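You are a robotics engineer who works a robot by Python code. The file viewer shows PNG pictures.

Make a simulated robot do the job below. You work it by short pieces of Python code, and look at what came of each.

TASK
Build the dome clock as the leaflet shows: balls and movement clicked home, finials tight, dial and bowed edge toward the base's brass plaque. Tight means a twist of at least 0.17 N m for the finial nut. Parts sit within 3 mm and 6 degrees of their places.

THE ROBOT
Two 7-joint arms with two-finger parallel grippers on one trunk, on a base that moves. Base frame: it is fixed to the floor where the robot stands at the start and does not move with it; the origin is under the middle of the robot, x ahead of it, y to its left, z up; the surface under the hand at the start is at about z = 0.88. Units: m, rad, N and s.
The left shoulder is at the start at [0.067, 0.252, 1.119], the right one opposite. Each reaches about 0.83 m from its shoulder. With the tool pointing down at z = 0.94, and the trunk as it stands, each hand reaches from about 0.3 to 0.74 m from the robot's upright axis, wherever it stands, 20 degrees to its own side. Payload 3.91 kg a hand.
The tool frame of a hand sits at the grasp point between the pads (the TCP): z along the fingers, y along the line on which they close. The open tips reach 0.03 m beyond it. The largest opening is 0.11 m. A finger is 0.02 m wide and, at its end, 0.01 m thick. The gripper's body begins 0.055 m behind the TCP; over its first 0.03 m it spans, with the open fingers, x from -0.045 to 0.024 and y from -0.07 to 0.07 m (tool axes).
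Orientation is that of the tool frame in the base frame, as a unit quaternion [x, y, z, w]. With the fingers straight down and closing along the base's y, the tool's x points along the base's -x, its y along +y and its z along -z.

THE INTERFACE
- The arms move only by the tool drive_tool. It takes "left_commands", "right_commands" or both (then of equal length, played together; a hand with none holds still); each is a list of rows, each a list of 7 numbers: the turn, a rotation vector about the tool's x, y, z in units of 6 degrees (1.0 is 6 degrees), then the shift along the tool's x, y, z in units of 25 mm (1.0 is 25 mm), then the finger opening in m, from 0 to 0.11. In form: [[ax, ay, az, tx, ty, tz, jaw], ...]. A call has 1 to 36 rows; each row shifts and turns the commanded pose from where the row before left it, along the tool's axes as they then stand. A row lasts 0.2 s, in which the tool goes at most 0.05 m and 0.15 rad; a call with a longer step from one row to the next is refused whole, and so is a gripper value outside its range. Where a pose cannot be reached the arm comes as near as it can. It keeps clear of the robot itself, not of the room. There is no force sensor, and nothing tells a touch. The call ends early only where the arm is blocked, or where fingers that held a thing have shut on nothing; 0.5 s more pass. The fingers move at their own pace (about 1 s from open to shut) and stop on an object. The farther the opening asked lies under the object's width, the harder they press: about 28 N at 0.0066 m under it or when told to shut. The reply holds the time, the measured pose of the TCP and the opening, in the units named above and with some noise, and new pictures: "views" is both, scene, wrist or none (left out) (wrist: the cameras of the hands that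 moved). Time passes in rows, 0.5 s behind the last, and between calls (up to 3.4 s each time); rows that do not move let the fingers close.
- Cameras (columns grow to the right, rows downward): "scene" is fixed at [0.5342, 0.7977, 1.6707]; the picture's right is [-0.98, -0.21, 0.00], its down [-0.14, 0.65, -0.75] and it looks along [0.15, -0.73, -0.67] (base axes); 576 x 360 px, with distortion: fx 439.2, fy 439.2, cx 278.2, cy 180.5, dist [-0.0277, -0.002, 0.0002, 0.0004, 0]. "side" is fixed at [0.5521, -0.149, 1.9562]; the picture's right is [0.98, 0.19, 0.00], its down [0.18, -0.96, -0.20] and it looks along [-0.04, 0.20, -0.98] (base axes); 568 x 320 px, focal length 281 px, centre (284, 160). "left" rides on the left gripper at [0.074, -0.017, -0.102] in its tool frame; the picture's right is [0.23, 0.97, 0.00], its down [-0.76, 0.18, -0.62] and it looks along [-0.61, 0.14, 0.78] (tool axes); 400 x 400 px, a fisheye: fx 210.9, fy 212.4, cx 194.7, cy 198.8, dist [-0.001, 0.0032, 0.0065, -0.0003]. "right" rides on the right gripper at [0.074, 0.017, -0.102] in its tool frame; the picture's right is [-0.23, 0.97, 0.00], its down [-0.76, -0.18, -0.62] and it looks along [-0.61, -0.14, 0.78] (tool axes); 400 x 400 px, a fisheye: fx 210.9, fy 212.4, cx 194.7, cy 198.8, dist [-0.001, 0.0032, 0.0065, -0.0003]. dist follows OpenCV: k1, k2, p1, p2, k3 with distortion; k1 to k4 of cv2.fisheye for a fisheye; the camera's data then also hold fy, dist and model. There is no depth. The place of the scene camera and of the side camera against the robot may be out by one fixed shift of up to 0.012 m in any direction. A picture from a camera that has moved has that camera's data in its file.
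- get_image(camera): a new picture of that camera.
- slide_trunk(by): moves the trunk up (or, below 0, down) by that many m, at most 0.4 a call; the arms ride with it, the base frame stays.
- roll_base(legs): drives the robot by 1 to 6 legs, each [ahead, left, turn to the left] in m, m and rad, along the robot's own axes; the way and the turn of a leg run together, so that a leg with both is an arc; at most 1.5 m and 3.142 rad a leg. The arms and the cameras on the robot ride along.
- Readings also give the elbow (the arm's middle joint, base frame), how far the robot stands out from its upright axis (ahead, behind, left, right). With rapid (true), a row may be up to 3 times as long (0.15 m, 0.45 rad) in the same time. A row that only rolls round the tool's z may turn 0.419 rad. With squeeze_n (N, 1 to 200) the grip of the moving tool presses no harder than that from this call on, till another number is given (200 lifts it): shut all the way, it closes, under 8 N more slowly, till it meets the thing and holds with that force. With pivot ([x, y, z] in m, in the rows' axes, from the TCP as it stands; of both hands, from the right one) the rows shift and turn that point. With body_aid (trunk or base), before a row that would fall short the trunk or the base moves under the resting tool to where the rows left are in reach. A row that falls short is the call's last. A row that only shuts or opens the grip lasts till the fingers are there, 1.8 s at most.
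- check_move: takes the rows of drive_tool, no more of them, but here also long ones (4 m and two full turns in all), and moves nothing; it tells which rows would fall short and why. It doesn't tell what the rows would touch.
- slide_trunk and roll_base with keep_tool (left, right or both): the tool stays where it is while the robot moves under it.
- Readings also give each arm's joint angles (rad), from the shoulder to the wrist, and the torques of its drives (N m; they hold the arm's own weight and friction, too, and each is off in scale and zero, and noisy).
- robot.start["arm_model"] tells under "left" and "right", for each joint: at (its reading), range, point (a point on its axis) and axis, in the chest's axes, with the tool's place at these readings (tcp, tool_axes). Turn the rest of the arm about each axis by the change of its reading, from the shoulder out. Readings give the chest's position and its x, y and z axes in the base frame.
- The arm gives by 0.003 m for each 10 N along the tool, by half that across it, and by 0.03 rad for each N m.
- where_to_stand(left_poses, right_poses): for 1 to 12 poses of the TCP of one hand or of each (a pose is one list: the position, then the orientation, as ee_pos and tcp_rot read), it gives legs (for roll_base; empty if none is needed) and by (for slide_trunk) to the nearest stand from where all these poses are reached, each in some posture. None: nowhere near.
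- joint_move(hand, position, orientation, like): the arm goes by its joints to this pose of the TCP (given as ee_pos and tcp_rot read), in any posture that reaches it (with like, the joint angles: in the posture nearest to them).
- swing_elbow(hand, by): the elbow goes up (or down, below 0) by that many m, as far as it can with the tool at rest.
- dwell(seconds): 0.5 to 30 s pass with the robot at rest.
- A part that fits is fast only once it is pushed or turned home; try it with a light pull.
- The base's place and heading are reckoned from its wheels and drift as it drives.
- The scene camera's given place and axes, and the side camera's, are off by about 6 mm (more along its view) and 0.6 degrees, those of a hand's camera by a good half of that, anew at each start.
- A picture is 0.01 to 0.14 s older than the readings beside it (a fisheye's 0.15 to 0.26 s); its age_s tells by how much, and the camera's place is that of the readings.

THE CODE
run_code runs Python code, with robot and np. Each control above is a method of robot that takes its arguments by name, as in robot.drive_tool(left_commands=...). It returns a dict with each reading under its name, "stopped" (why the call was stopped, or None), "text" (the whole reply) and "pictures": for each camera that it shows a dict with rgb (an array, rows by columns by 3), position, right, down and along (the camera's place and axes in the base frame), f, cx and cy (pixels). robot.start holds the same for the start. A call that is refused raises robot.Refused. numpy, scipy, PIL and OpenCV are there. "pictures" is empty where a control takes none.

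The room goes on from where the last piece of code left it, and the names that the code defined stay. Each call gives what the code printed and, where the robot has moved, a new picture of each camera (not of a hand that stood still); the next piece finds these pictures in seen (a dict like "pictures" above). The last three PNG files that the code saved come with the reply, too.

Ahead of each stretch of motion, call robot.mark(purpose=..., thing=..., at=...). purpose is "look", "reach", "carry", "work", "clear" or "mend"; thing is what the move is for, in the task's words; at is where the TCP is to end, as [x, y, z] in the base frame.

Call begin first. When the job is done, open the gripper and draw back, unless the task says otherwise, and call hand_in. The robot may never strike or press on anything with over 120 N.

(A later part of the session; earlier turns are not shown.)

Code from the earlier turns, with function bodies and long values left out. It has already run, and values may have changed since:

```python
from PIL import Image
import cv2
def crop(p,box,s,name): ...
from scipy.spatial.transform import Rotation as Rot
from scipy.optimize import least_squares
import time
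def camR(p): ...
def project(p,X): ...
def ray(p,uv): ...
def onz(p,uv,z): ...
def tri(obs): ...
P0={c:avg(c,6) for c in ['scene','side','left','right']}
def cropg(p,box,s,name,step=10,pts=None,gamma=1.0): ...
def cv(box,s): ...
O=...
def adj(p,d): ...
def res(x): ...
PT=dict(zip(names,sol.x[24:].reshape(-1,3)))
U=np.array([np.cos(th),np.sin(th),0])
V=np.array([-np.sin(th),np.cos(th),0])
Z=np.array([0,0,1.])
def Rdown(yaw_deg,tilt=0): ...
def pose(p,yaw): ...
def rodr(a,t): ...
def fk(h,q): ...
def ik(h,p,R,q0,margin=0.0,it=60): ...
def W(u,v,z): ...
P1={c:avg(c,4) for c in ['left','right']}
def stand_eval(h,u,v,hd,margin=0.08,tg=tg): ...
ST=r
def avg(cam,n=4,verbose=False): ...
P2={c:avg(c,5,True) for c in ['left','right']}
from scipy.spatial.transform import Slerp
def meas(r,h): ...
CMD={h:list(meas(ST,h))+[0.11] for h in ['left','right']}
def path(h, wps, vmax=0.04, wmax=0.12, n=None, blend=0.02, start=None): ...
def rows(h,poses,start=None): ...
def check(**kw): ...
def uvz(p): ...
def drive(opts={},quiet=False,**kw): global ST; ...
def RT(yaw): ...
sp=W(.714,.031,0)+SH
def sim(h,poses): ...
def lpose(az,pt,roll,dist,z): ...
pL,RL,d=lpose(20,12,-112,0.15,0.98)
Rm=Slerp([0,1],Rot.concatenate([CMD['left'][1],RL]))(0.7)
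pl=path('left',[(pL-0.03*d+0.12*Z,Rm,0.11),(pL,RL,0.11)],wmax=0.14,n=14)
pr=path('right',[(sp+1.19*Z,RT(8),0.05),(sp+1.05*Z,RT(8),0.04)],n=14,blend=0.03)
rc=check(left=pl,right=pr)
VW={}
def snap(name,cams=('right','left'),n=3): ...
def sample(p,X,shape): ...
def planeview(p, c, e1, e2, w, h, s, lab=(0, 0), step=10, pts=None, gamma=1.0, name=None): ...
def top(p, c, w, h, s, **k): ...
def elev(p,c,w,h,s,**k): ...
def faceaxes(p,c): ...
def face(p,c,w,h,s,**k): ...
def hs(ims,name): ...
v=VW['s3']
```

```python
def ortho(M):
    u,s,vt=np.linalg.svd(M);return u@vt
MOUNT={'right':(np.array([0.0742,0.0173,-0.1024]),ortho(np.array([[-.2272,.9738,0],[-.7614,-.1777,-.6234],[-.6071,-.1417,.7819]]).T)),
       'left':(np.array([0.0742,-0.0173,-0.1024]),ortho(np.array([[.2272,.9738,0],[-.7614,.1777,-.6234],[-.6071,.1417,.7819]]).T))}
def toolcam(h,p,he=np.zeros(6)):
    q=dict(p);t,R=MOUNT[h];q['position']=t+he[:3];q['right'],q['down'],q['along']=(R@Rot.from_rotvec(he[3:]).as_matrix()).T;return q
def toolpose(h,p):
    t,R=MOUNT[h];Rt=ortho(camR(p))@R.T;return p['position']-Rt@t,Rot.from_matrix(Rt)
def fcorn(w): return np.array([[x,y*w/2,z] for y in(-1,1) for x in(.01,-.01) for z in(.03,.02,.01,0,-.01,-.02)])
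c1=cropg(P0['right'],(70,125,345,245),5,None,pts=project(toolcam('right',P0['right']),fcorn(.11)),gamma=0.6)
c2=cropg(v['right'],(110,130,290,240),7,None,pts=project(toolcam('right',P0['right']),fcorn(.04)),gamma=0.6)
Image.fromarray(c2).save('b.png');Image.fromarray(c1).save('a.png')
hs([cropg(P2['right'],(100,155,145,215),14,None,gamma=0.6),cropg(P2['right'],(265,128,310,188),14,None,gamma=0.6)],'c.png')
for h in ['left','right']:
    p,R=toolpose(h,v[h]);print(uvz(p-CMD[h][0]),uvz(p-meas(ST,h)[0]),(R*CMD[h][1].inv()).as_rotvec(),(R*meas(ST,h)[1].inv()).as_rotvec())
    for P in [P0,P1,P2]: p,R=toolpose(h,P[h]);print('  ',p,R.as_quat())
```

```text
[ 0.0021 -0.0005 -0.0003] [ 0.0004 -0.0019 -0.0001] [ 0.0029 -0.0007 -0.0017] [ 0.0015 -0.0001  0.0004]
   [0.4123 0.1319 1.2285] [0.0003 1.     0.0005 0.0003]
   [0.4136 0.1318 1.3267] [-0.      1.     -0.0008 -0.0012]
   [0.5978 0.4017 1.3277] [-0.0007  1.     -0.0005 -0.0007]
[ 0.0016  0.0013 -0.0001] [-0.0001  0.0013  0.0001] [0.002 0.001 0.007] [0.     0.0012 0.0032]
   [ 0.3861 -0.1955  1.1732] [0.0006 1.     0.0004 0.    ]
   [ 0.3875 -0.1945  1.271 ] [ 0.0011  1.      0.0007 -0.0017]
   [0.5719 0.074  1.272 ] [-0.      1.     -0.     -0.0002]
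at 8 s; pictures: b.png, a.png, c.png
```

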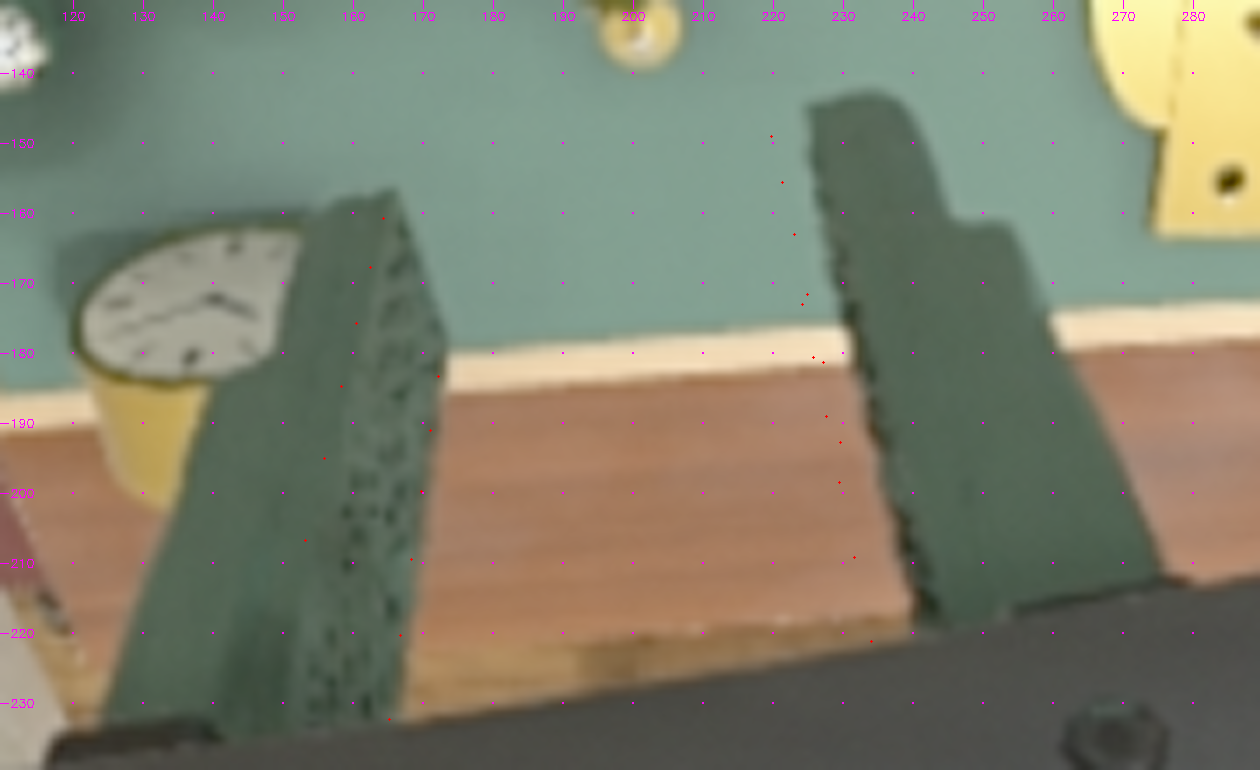

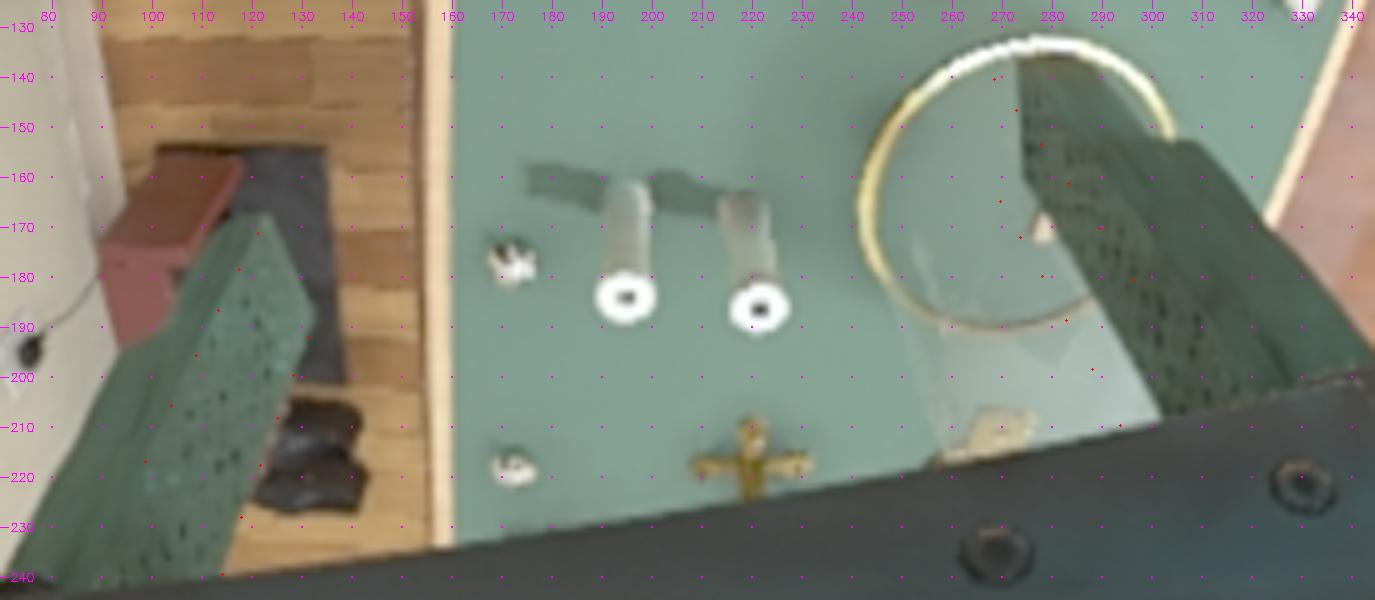

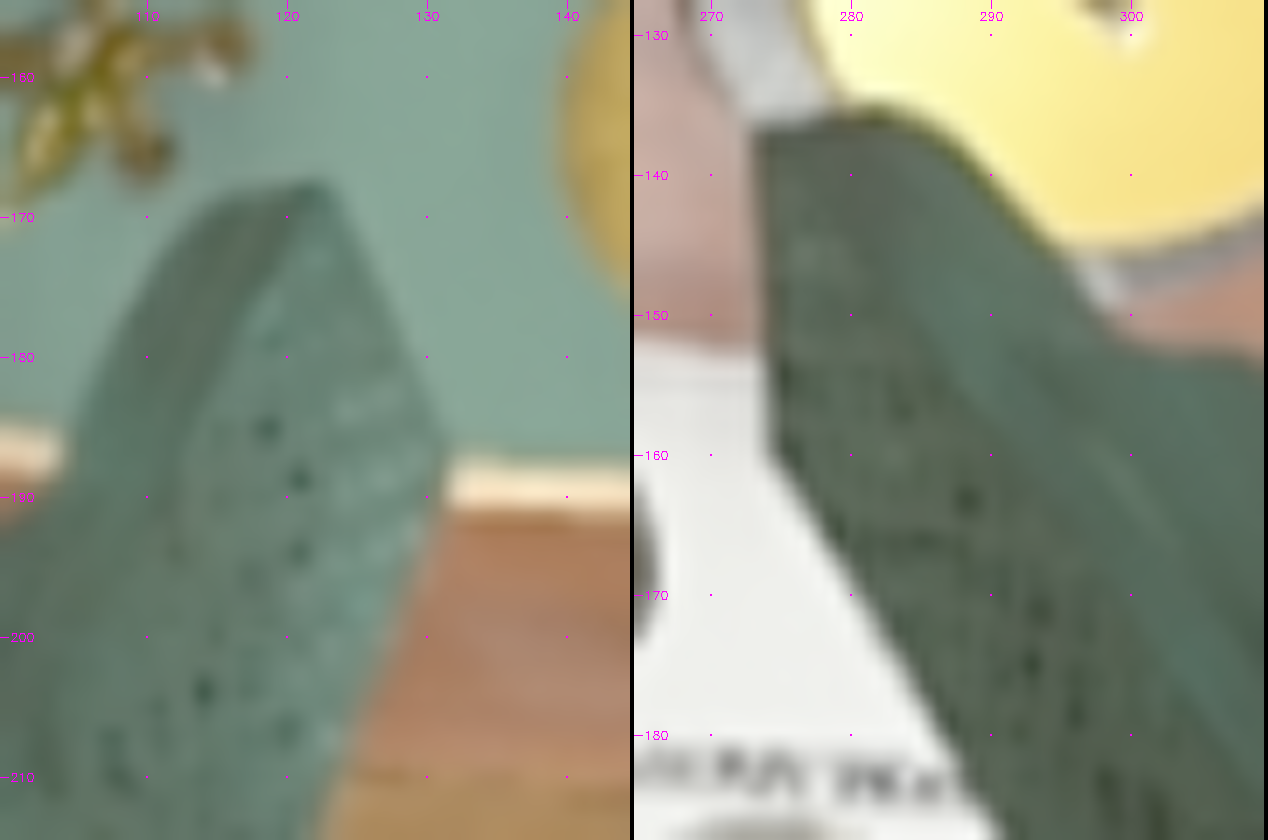

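```python
VIEWS={'scene':('scene',P0['scene'],0),'side':('side',P0['side'],0),'left':('left',P0['left'],1),'right':('right',P0['right'],1),
 'r1':('right',P1['right'],1),'r2':('right',P2['right'],0),'l2':('left',P2['left'],0),'r3':('right',VW['s3']['right'],0),'l3':('left',VW['s3']['left'],0)}
def addobs(view,f,**k):
    for n,xy in k.items(): O.setdefault(n,{})[view]=f(*xy)
addobs('r1',cv((140,0),5),matA=(924,520),matB=(122,378),matC=(107,1085),col1=(388,808),col2=(277,798),ball1=(848,551),ball2=(400,509),ball3=(182,785),ball4=(180,977),fin1=(536,510),dial=(238,1072),rodRb=(1097,838),rodRt=(1179,920),rodLb=(1184,861),rodLt=(1261,940),spidertip=(394,1043))
addobs('r2',cv((30,25),5),matA=(897,68),matB=(74,115),matC=(194,808),matD=(808,850),col1=(254,458),col2=(162,462),ball1=(781,112),ball2=(284,172),ball4=(205,680),fin1=(407,142),fin2=(798,407),domeknob=(409,492),leafBR=(905,614),leafBL=(1564,692),dial=(261,779))
addobs('r2',cv((90,140),10),plateh1=(632,98),plateh2=(627,412),spN=(159,105),spR=(100,193),spL=(262,178),spF=(204,257),spidertip=(102,307))
addobs('r2',cv((275,100),10),rodRb=(101,163),rodRt=(257,305),pinb=(266,207),pint=(311,238),rodLb=(422,249),rodLt=(601,394))
addobs('r3',cv((0,0),4),matC=(428,768),matD=(1352,700),ball3=(343,193),ball4=(440,546),col2=(379,22),leafBR=(1490,362),dial=(563,692))
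addobs('r3',cv((165,85),12),spN=(339,170),spR=(168,435),spL=(619,340),spF=(439,595))
addobs('r3',cv((258,74),10),plateh1=(361,166),plateh2=(276,817))
addobs('l3',cv((0,0),4),matA=(1073,75),ball1=(1000,70))
addobs('l3',cv((140,70),9),leafBR=(427,316),rodRb=(670,358),rodRt=(219,89),pinb=(677,561),pint=(563,494),rodLb=(685,822),rodLt=(98,519))
addobs('l2',cv((0,0),5),matA=(483,114),ball1=(381,131),fin2=(320,376),plateh1=(170,520),plateh2=(146,652),rodRb=(679,525),rodRt=(623,573),rodLb=(840,611),rodLt=(815,678),leafBR=(372,581),leafBL=(1003,875),leafTR=(93,1055))
addobs('side',cv((298,190),12),spL=(256,488),spF=(305,594),spR=(203,640),spN=(154,533))
addobs('side',cv((215,135),8),matD=(1251,480))
FC=[(.11,-1,1,(122.8,167.2)),(.11,-1,-1,(131.9,187.5)),(.11,1,1,(272.9,136.8)),(.11,1,-1,(274.1,160.2)),(.04,-1,1,(165.9,156.4)),(.04,-1,-1,(173.5,178.4)),(.04,1,1,(224.8,144.5))]
def worldcam(h,p,he,pose=None):
    t,R=pose or toolpose(h,p);q=toolcam(h,p,he);q['position']=t+R.apply(q['position'])
    for k in['right','down','along']:q[k]=R.apply(q[k])
    return q
EXTRA=[]
def bundle():
    global PT,HE,CAM,FG
    names=[n for n in O if len(O[n])>1];vs=list(VIEWS);nv=len(vs)
    X0=np.array([PT[n] if n in PT else tri([(VIEWS[c][1],uv) for c,uv in O[n].items()])[0] for n in names])
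    idx={v:[i for i,n in enumerate(names) if v in O[n]] for v in vs};ob={v:np.array([O[names[i]][v] for i in idx[v]]) for v in vs}
    tp={v:toolpose(h,p) for v,(h,p,g) in VIEWS.items() if h in MOUNT}
    def cams(x):
        he={'right':x[0:6],'left':x[6:12]};C={}
        for i,v in enumerate(vs):
            h,p,g=VIEWS[v];dv=x[18+6*i:24+6*i]
            if h in MOUNT:
                t,R=tp[v];t=t+dv[:3];R=Rot.from_rotvec(dv[3:])*R
                if g: Rg=Rot.from_rotvec([0,0,x[14]]);t=Rg.apply(t)+[x[12],x[13],0];R=Rg*R
                C[v]=worldcam(h,p,he[h],(t,R))
            else: C[v]=adj(p,dv)
        return he,C
    def res(x):
        he,C=cams(x);Xs=x[18+6*nv:].reshape(-1,3)
        out=[x[:12]/np.tile([.003]*3+[.005]*3,2),x[12:15]/.02,x[15:18]/[.0007,.0005,.001]]
        for i,v in enumerate(vs): out.append(x[18+6*i:24+6*i]/([.0006]*3+[.0015]*3 if VIEWS[v][0] in MOUNT else [.012]*3+[.012]*3))
        F=np.array([[sx*(.0095+x[15]),sy*(w/2+.001+x[17]),.03+x[16]] for w,sy,sx,uv in FC])
        out.append((project(toolcam('right',P0['right'],he['right']),F)-[f[3] for f in FC]).ravel()/0.3)
        D=dict(zip(names,Xs))
        for a,b in [('rodRb','rodRt'),('rodLb','rodLt'),('pinb','pint')]: out.append((D[a]-D[b])[:2]/.0003)
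        out.append(((D['rodRb']+D['rodLb'])/2-D['pinb'])/.0002)
        for grp in [['spN','spR','spL','spF'],['matA','matB','matC','matD'],['ball1','ball2','ball3','ball4'],['col1','col2'],['plateh1','plateh2'],['rodRb','rodLb'],['rodRt','rodLt']]:
            z=np.array([D[n][2] for n in grp]);out.append((z-z.mean())/.0004)
        for f in EXTRA: out.append(f(D,he,C))
        for v in vs: out.append((project(C[v],Xs[idx[v]])-ob[v]).ravel()/0.3)
        return np.concatenate(out)
    sol=least_squares(res,np.r_[np.zeros(18+6*nv),X0.ravel()],loss='soft_l1',x_scale=1e-3,max_nfev=30)
    x=sol.x;HE,CAM=cams(x);PT.update(dict(zip(names,x[18+6*nv:].reshape(-1,3))));FG=x[15:18]
    sd_=np.sqrt(np.diag(np.linalg.inv(sol.jac.T@sol.jac)))
    print('HE',HE,'sd',sd_[:12],'odo',x[12:15],'finger',FG)
    for i,v in enumerate(vs): print(v,x[18+6*i:24+6*i],np.round(np.std(project(CAM[v],[PT[names[j]] for j in idx[v]])-ob[v]),2))
t0=time.time();bundle();print(time.time()-t0)
for n in PT:print(n,np.round(uvz(PT[n])*1e3,1))
```

```text
HE {'right': array([-0.0014, -0.0025, -0.0014, -0.0069, -0.0008, -0.0032]), 'left': array([-0.0007,  0.0012,  0.0018, -0.0013,  0.0026, -0.0026])} sd [0.0005 0.0003 0.0008 0.0025 0.0018 0.0015 0.0013 0.0012 0.0011 0.0022 0.002  0.0019] odo [0.0012 0.0041 0.0007] finger [ 0.0001 -0.0002  0.0002]
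scene [ 0.0072  0.0032 -0.0063 -0.014   0.0035 -0.0091] 0.28
side [ 0.0011  0.0069 -0.0042 -0.0111  0.0034 -0.0046] 0.19
left [ 0.0004  0.     -0.0002 -0.0001  0.0006  0.0002] 0.34
right [ 0.0001  0.0002 -0.0002  0.0001 -0.0002  0.0003] 0.21
r1 [-0.0005 -0.0002 -0.0002 -0.0014  0.0014  0.0002] 0.2
r2 [ 0.0004  0.0001  0.0002  0.0004 -0.0008  0.0005] 0.25
l2 [ 0.0001 -0.0001 -0.0001 -0.0009 -0.0001 -0.0001] 0.27
r3 [-0.0001 -0.0003  0.0008  0.0004 -0.0005 -0.0025] 0.14
l3 [-0.0005  0.0003  0.0001  0.0016  0.0001  0.0002] 0.29
2.7660152912139893
matA [402.8 271.2 887.1]
matB [ 406.8 -127.9  887. ]
matC [ 826.6 -124.2  887.2]
col1 [574.6   8.3 960.5]
col2 [575.  -41.3 960.7]
ball1 [428.8 225.4 899.3]
ball2 [452.8   0.8 899.3]
ball3 [604.8 -87.6 899.3]
ball4 [726.9 -82.5 899.1]
fin1 [443.5  62.8 899.3]
fin2 [561.8 245.1 899. ]
rodRb [547.5 470.  910.7]
rodRt [547.6 470.1 997. ]
rodLb [548.2 565.4 910.6]
rodLt [548.4 565.4 997. ]
pint [548.  517.6 932.3]
spidertip [717.2  36.2 954.2]
domeknob [ 548.5  130.9 1081.9]
plateh1 [683.2 163.1 893.6]
plateh2 [779.2 161.3 893.6]
dial [774.2 -42.6 924.7]
leafBR [667.4 309.9 884.5]
leafTL [ 796.6  737.  1147.8]
leafTR [ 816.1  318.1 1147.3]
leafBL [647.5 729.9 886.2]
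matD [820.8 275.1 887.2]
spN [693.3  33.2 893.2]
spR [720.7  12.6 893.2]
spL [713.8  60.9 893.2]
spF [741.6  40.2 893.2]
pinb [547.9 517.6 910.7]
at 8 s; pictures: none, as the robot has not moved
```

```python
SP=np.mean([PT[n] for n in ['spN','spR','spL','spF']],0)
def atz(p,z): return np.array([p[0],p[1],z])
hs([elev(CAM['scene'],atz(SP,.925),35,60,6),elev(CAM['scene'],atz(PT['col1'],.925),25,60,6),elev(CAM['l3'],atz(PT['fin2'],.925),25,60,6),elev(CAM['l3'],atz(PT['ball1'],.925),20,60,6)],'a.png')
hs([elev(CAM['l3'],atz(PT['domeknob'],.99),100,120,3.5),elev(CAM['l3'],atz(CMD['right'][0],1.13),110,120,3.5)],'b.png')
hs([elev(CAM['l3'],atz(PT['rodLb'],.955),15,55,8),elev(CAM['l3'],atz(PT['pinb'],.955),15,55,8),top(CAM['r3'],SP,36,36,8)],'c.png')
```

```text
at 8 s; pictures: a.png, b.png, c.png
```

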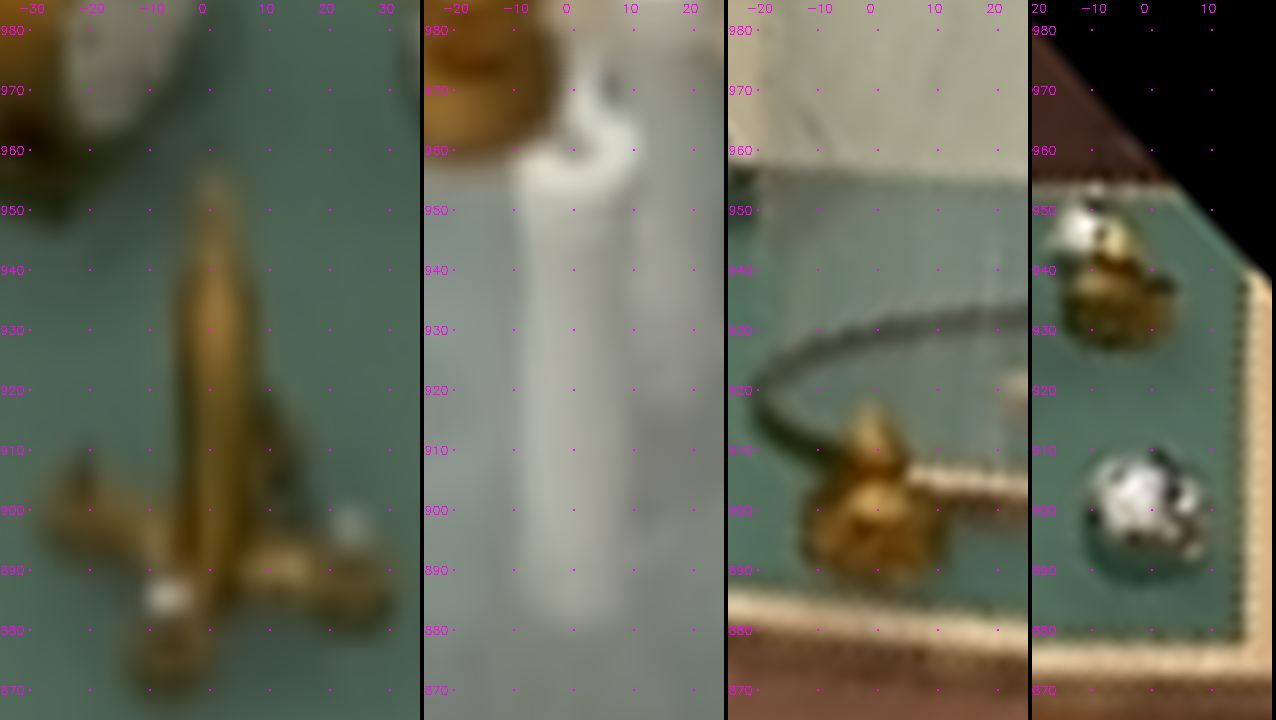

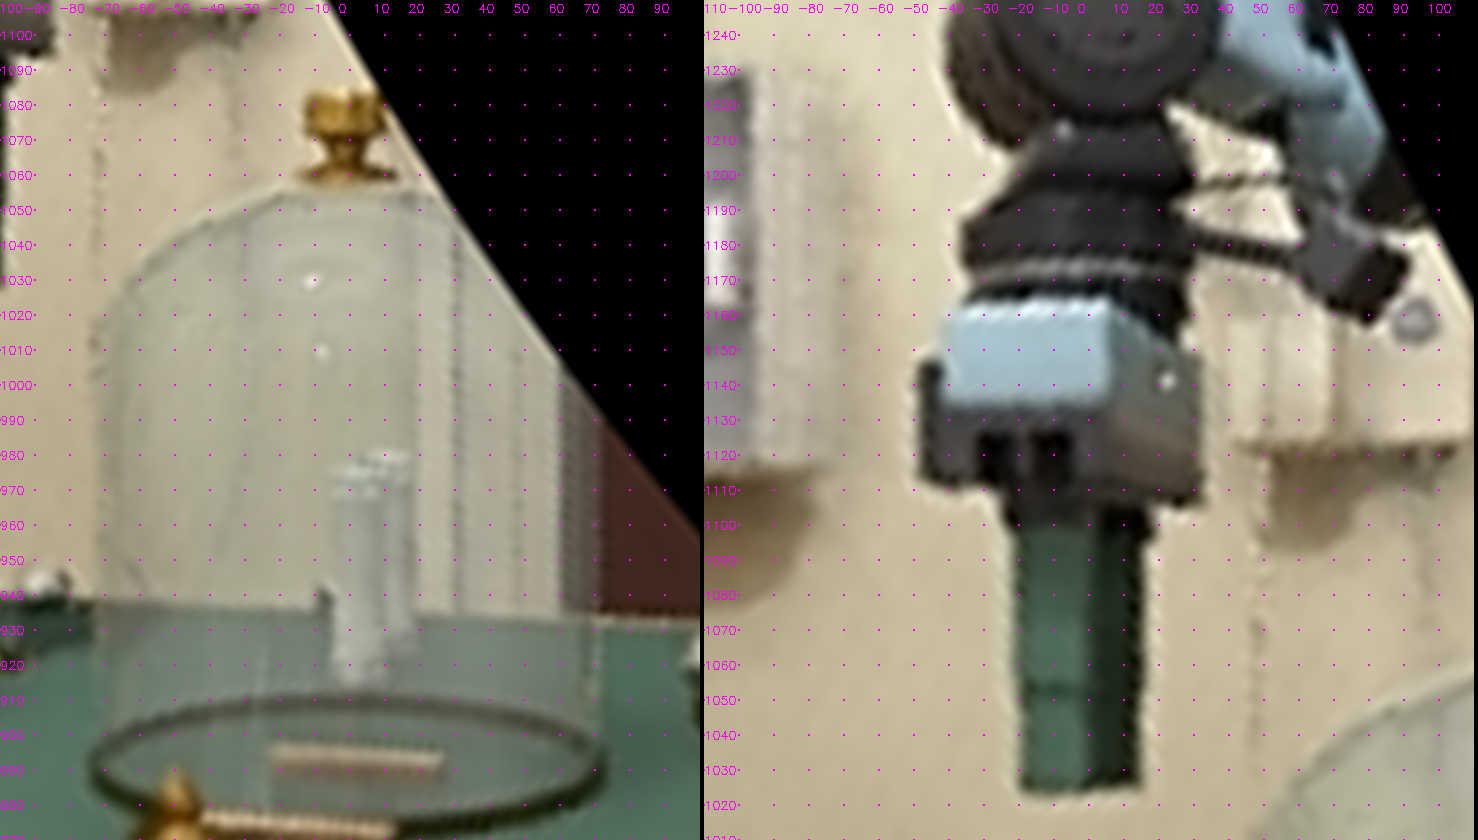

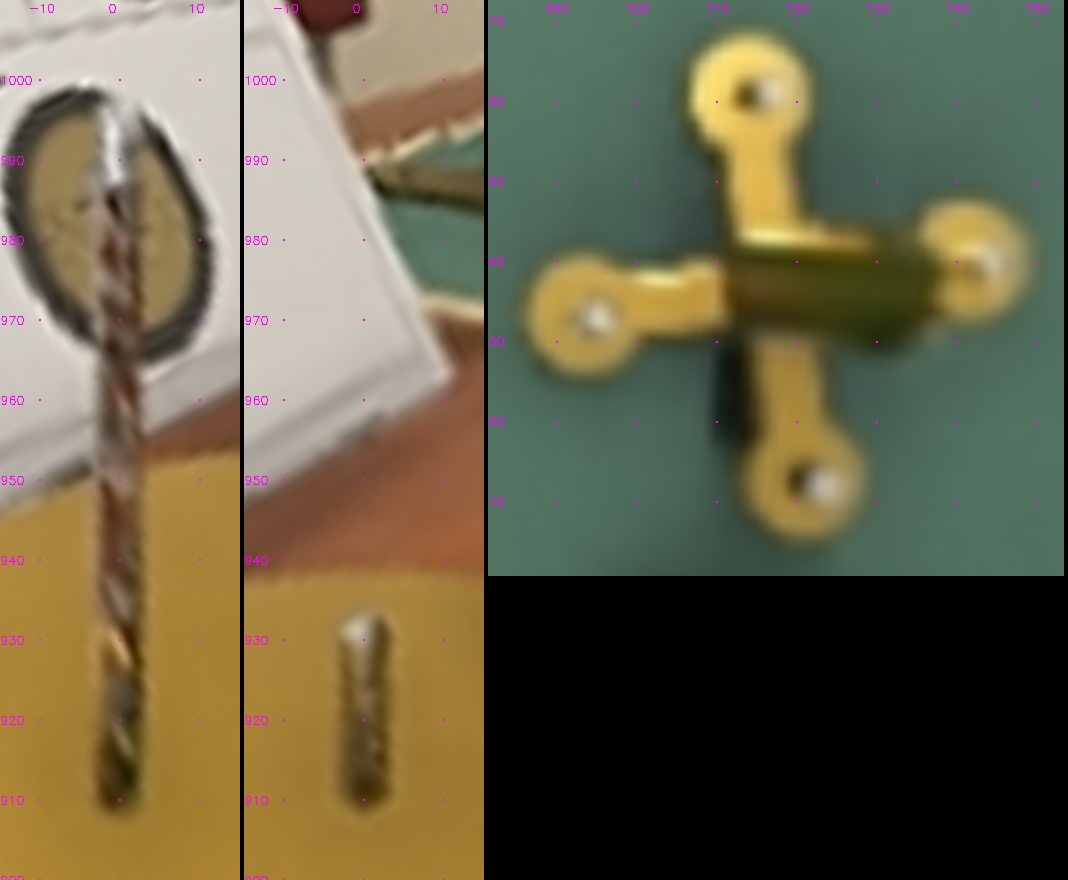

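```python
CMD['right'][0]=CMD['right'][0]+W(.0015,.0006,0);CMD['right'][1]=Rot.from_rotvec([.002,.0005,.0045])*CMD['right'][1]
def go(wps,purpose=None,thing=None,opts={},hold=0,**k):
    ps=path('right',wps,**k);ps=ps+[ps[-1]]*hold
    if purpose: robot.mark(purpose=purpose,thing=thing,at=[round(float(x),4) for x in ps[-1][0]])
    return drive(opts=opts,right=ps)
def look(name,n=2):
    v=snap(name,n=n);p1,R1=toolpose('right',v['right']);p2,R2=meas(ST,'right')
    v['pose']=((p1+p2)/2,Rot.concatenate([R1,R2]).mean())
    v['R']=worldcam('right',v['right'],HE['right'],v['pose']);v['T']=toolcam('right',v['right'],HE['right'])
    v['L']=dict(CAM['l3']);v['L']['rgb']=v['left']['rgb']
    pl,Rl=toolpose('left',v['left']);pl0,Rl0=toolpose('left',VW['s3']['left'])
    print(name,'cam-pose err',np.round(uvz(p1-CMD['right'][0])*1e3,1),np.round(np.degrees(uvz((R1*CMD['right'][1].inv()).as_rotvec())),2),'left cam moved',np.round(uvz(pl-pl0)*1e3,1),np.round(np.degrees((Rl*Rl0.inv()).as_rotvec()),2),'left ee',np.round(uvz(meas(ST,'left')[0]-pl0)*1e3,1))
    return v
go([(atz(SP,0.99),RT(8.2),0.032),(atz(SP,0.940),RT(8.2),0.028)],'reach','pendulum spider',vmax=0.03)
v=look('s4')
hs([cropg(v['right'],(130,90,280,230),6,None,pts=project(v['R'],[PT[n] for n in ['spN','spR','spL','spF','spidertip']])),top(v['R'],SP,36,36,7)],'a.png')
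```

```text
right t 10.0 stop None uvz [0.7178 0.0354 0.9389] err mm [ 0.4 -1.3 -1.1] deg [-0.05  0.22  0.02] jaw 0.0292 
  q [1.789, 1.072, -1.826, 1.381, 1.611, -1.29, 0.496] tau [18.42, 0.83, 8.43, 0.09, -0.09, 0.08, -0.02] elbow [ 0.4639 -0.1208  1.2138] chest [0.1957, 0.2677, 1.2346]
s4 cam-pose err [-0.6  0.1 -0.8] [-0.03  0.22  0.01] left cam moved [ 0.5 -0.9 -0.5] [ 0.08 -0.03 -0.04] left ee [-0.1  1.8 -0.4]
at 10 s; pictures: scene, right, side, a.png
```

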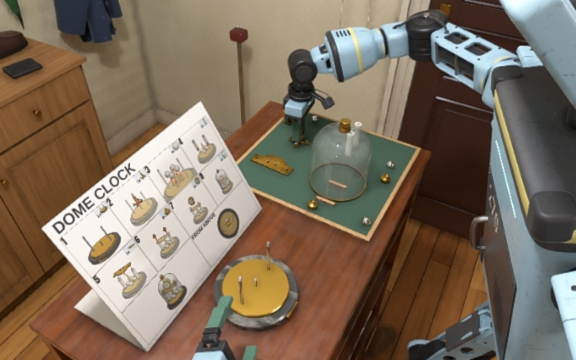

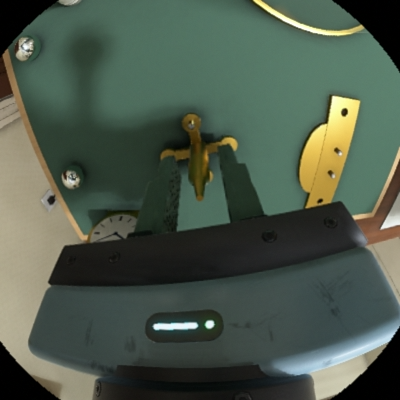

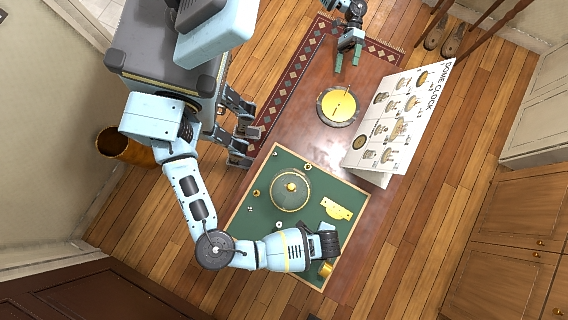

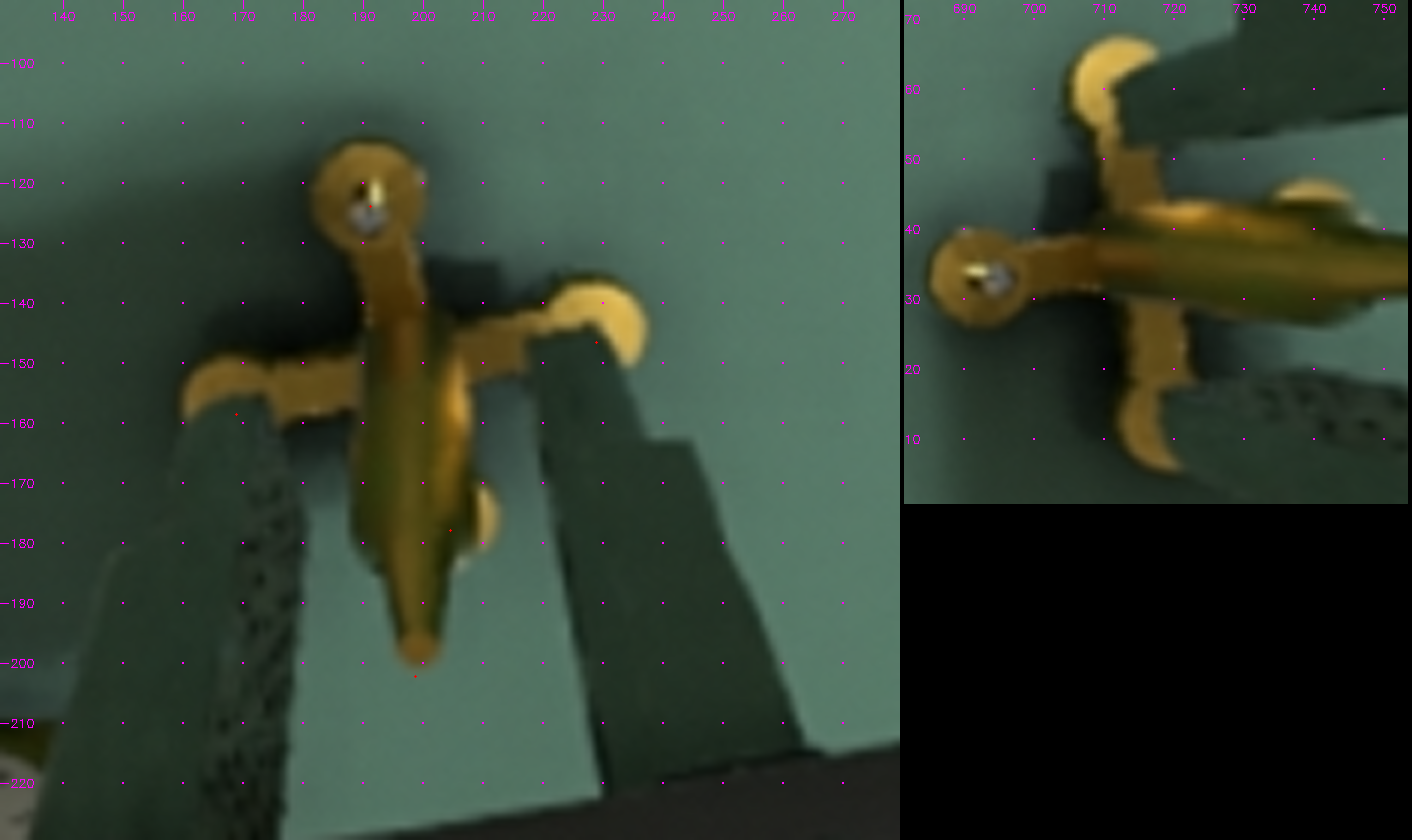

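```python
def tiles(cam,names,r=12,s=12,name='a.png',cols=4,gamma=0.8):
    ims=[]
    for n in names:
        X=PT[n] if isinstance(n,str) else n
        uv=project(cam,X)[0];x0,y0=int(uv[0])-r,int(uv[1])-r;x0=max(0,min(x0,400-2*r));y0=max(0,min(y0,400-2*r))
        im=cropg(cam,(x0,y0,x0+2*r,y0+2*r),s,None,step=5,pts=[uv],gamma=gamma);ims.append(im);print(n,'pred',np.round(uv,1),'tile origin px',((len(ims)-1)%cols*2*r*s,(len(ims)-1)//cols*2*r*s),'box',(x0,y0))
    while len(ims)%cols: ims.append(ims[0]*0)
    Image.fromarray(np.vstack([np.hstack(ims[i:i+cols]) for i in range(0,len(ims),cols)])).save(name)
tiles(v['R'],['plateh1','plateh2','ball3','ball4','spN','spidertip','spL','spR'],r=15,s=11)
```

```text
plateh1 pred [346.2 113.5] tile origin px (0, 0) box (331, 98)
plateh2 pred [320.7 202.9] tile origin px (330, 0) box (305, 187)
ball3 pred [22.2 49.5] tile origin px (660, 0) box (7, 34)
ball4 pred [ 70.2 179.6] tile origin px (990, 0) box (55, 164)
spN pred [191.3 123.9] tile origin px (0, 330) box (176, 108)
spidertip pred [198.7 202.3] tile origin px (330, 330) box (183, 187)
spL pred [229.  146.6] tile origin px (660, 330) box (213, 131)
spR pred [168.9 158.7] tile origin px (990, 330) box (153, 143)
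at 10 s; pictures: a.png
```

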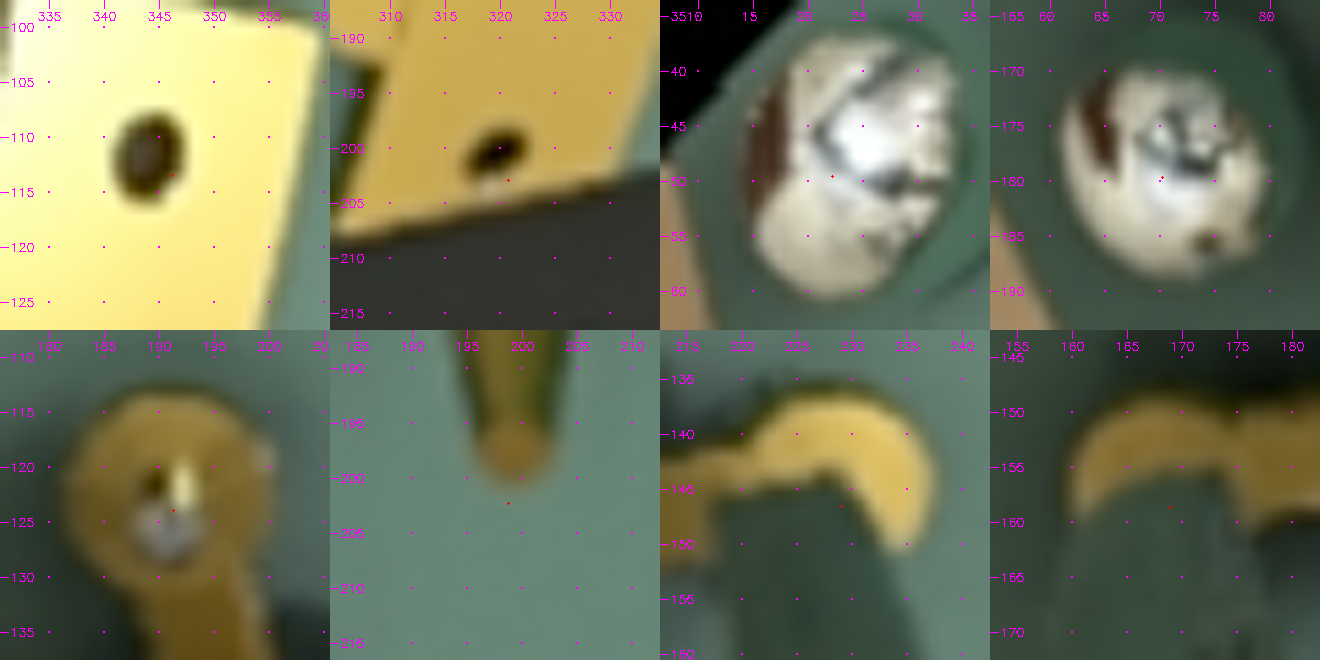

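```python
ident=lambda a,b:np.array([a,b],float)
def addview(name,v):
    p=worldcam('right',v['right'],np.zeros(6),v['pose']);VIEWS[name]=('right',p,0)
addview('r4',v)
addobs('r4',ident,plateh1=(344.0,112.0),plateh2=(319.6,201.2),ball3=(24.0,48.3),ball4=(70.8,178.6),spN=(191.0,122.4),spL=(228.6,145.0),spR=(168.8,157.2),spidertip=(199.3,197.5))
EXTRA.append(lambda D,he,C:np.r_[(D['spidertip']-(D['spN']+D['spF'])/2)[:2]/.0002,((D['spL']+D['spR'])/2-(D['spN']+D['spF'])/2)[:2]/.0001])
bundle()
for n in PT:print(n,np.round(uvz(PT[n])*1e3,1))
SP=np.mean([PT[n] for n in ['spN','spR','spL','spF']],0)
def campose(cam):
    T=toolcam('right',cam,HE['right']);R=Rot.from_matrix(ortho(camR(cam))@camR(T).T);return cam['position']-R.apply(T['position']),R
p,R=campose(CAM['r4']);print('tool',uvz(p),'spider in tool',R.inv().apply(SP-p),R.inv().apply(PT['spidertip']-p))
```

```text
HE {'right': array([-0.0016, -0.0026, -0.0018, -0.0046, -0.0003, -0.0032]), 'left': array([-0.0008,  0.0017,  0.0014, -0.0002,  0.0033, -0.0021])} sd [0.0004 0.0003 0.0008 0.0021 0.0016 0.0015 0.0013 0.0011 0.0011 0.0021 0.002  0.0019] odo [0.0009 0.0037 0.0008] finger [ 0.0001 -0.0002  0.0003]
scene [ 0.0074  0.0042 -0.0052 -0.015   0.004  -0.0102] 0.3
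side [ 0.002   0.0058 -0.0036 -0.0098  0.0023 -0.0044] 0.19
left [ 0.0003  0.     -0.0003 -0.0001  0.0008  0.0002] 0.34
right [ 0.      0.0002 -0.0003 -0.     -0.0003  0.0003] 0.23
r1 [-0.0004 -0.0002 -0.0002 -0.0015  0.0011  0.0002] 0.2
r2 [ 0.0004  0.0001  0.0002  0.0003 -0.0012  0.0004] 0.25
l2 [ 0.     -0.0001 -0.0002 -0.0008 -0.     -0.0001] 0.28
r3 [-0.0002 -0.0004  0.0001 -0.     -0.0005 -0.0029] 0.15
l3 [-0.0004  0.0004  0.      0.0017  0.0002  0.0004] 0.31
r4 [ 0.0001 -0.0001  0.0014  0.0009  0.0004  0.0001] 0.12
matA [402.  271.4 886.5]
matB [ 406.1 -128.3  886.4]
matC [ 826.1 -124.4  886.5]
col1 [574.2   8.1 959.9]
col2 [574.6 -41.6 960.1]
ball1 [428.  225.5 898.7]
ball2 [452.1   0.6 898.7]
ball3 [604.1 -87.8 898.7]
ball4 [726.7 -82.7 898.5]
fin1 [442.8  62.7 898.8]
fin2 [561.3 245.3 898.3]
rodRb [546.9 470.5 910.1]
rodRt [547.1 470.6 996.5]
rodLb [547.6 566.  910.1]
rodLt [547.8 566.  996.5]
pint [547.4 518.1 931.8]
spidertip [716.8  36.5 952.6]
domeknob [ 548.3  130.8 1081.5]
plateh1 [682.9 163.1 892.3]
plateh2 [779.1 161.3 892.4]
dial [774.2 -42.9 923.5]
leafBR [667.  310.2 883.7]
leafTL [ 796.8  737.9 1147.1]
leafTR [ 816.3  318.3 1146.5]
leafBL [646.9 730.9 885.3]
matD [820.4 275.1 886.5]
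spN [692.8  33.1 893. ]
spR [720.3  12.4 893. ]
spL [713.3  60.7 893. ]
spF [740.9  40.1 893. ]
pinb [547.3 518.1 910.2]
tool [0.7175 0.0361 0.9404] spider in tool [0.0003 0.0005 0.0474] [ 0.0007  0.0005 -0.0121]
at 10 s; pictures: none, as the robot has not moved
```

```python
def grip(w,opts={},n=1):
    return drive(opts=opts,right=[(CMD['right'][0],CMD['right'][1],w)]*n)
grip(0.0)
v=look('s5')
hs([cropg(v['right'],(130,90,280,230),6,None),cropg(VW['s4']['right'],(130,90,280,230),6,None)],'a.png')
BC=PT['pinb'].copy();dv=PT['rodLb']-PT['rodRb'];BY=-np.degrees(np.arctan2(dv@U,dv@V));print('base yaw',BY)
if 0.007<ST['right_gripper_width']<0.016:
    go([(atz(SP,1.075),RT(8.2),0),(atz(BC,1.075),RT(BY),0),(atz(BC,0.996),RT(BY),0)],'carry','pendulum spider',blend=0.018)
    v=look('s6')
    cropg(v['R'],(90,50,320,240),6,'b.png',pts=project(v['R'],[PT[n] for n in ['rodRb','rodRt','rodLb','rodLt','pinb','pint']]))
    elev(v['L'],atz(BC,.965),70,65,8,name='c.png',pts=[PT[n] for n in ['rodRb','rodRt','rodLb','rodLt','pinb','pint']])
```

```text
right t 11.0 stop None uvz [0.7176 0.0355 0.9391] err mm [ 0.3 -1.2 -0.9] deg [ 0.3  -0.28  0.13] jaw 0.0128 
  q [1.789, 1.077, -1.824, 1.389, 1.606, -1.281, 0.499] tau [18.1, 1.55, 7.86, 0.23, 0.05, -0.03, 0.02] elbow [ 0.4604 -0.1204  1.2157] chest [0.1957, 0.2677, 1.2346]
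s5 cam-pose err [-1.3 -0.2 -0.4] [ 0.25 -0.15  0.04] left cam moved [ 0.4 -0.9 -0.6] [ 0.07 -0.01 -0.04] left ee [-0.2  1.8 -0.6]
base yaw -0.4260610758792524
right t 12.4 stop stopped in row 5 (right hand): the held thing left the tool; the commanded pose is now the measured one uvz [0.7135 0.0432 1.0655] err mm [ 166.2 -475.    69.5] deg [-0.02  0.11  8.64] jaw 0.0002 
  q [1.997, 1.103, -1.747, 1.456, 1.651, -1.56, 0.536] tau [18.24, -2.67, 8.66, 0.2, 0.04, -0.03, 0.04] elbow [ 0.4548 -0.1266  1.256 ] chest [0.1944, 0.2686, 1.2355]
s6 cam-pose err [ 165.2 -473.4   69.8] [0.02 0.05 8.58] left cam moved [ 0.2 -0.9 -0.6] [ 0.07  0.01 -0.05] left ee [-0.3  1.8 -0.5]
at 12 s; pictures: scene, right, side, a.png, b.png, c.png
```

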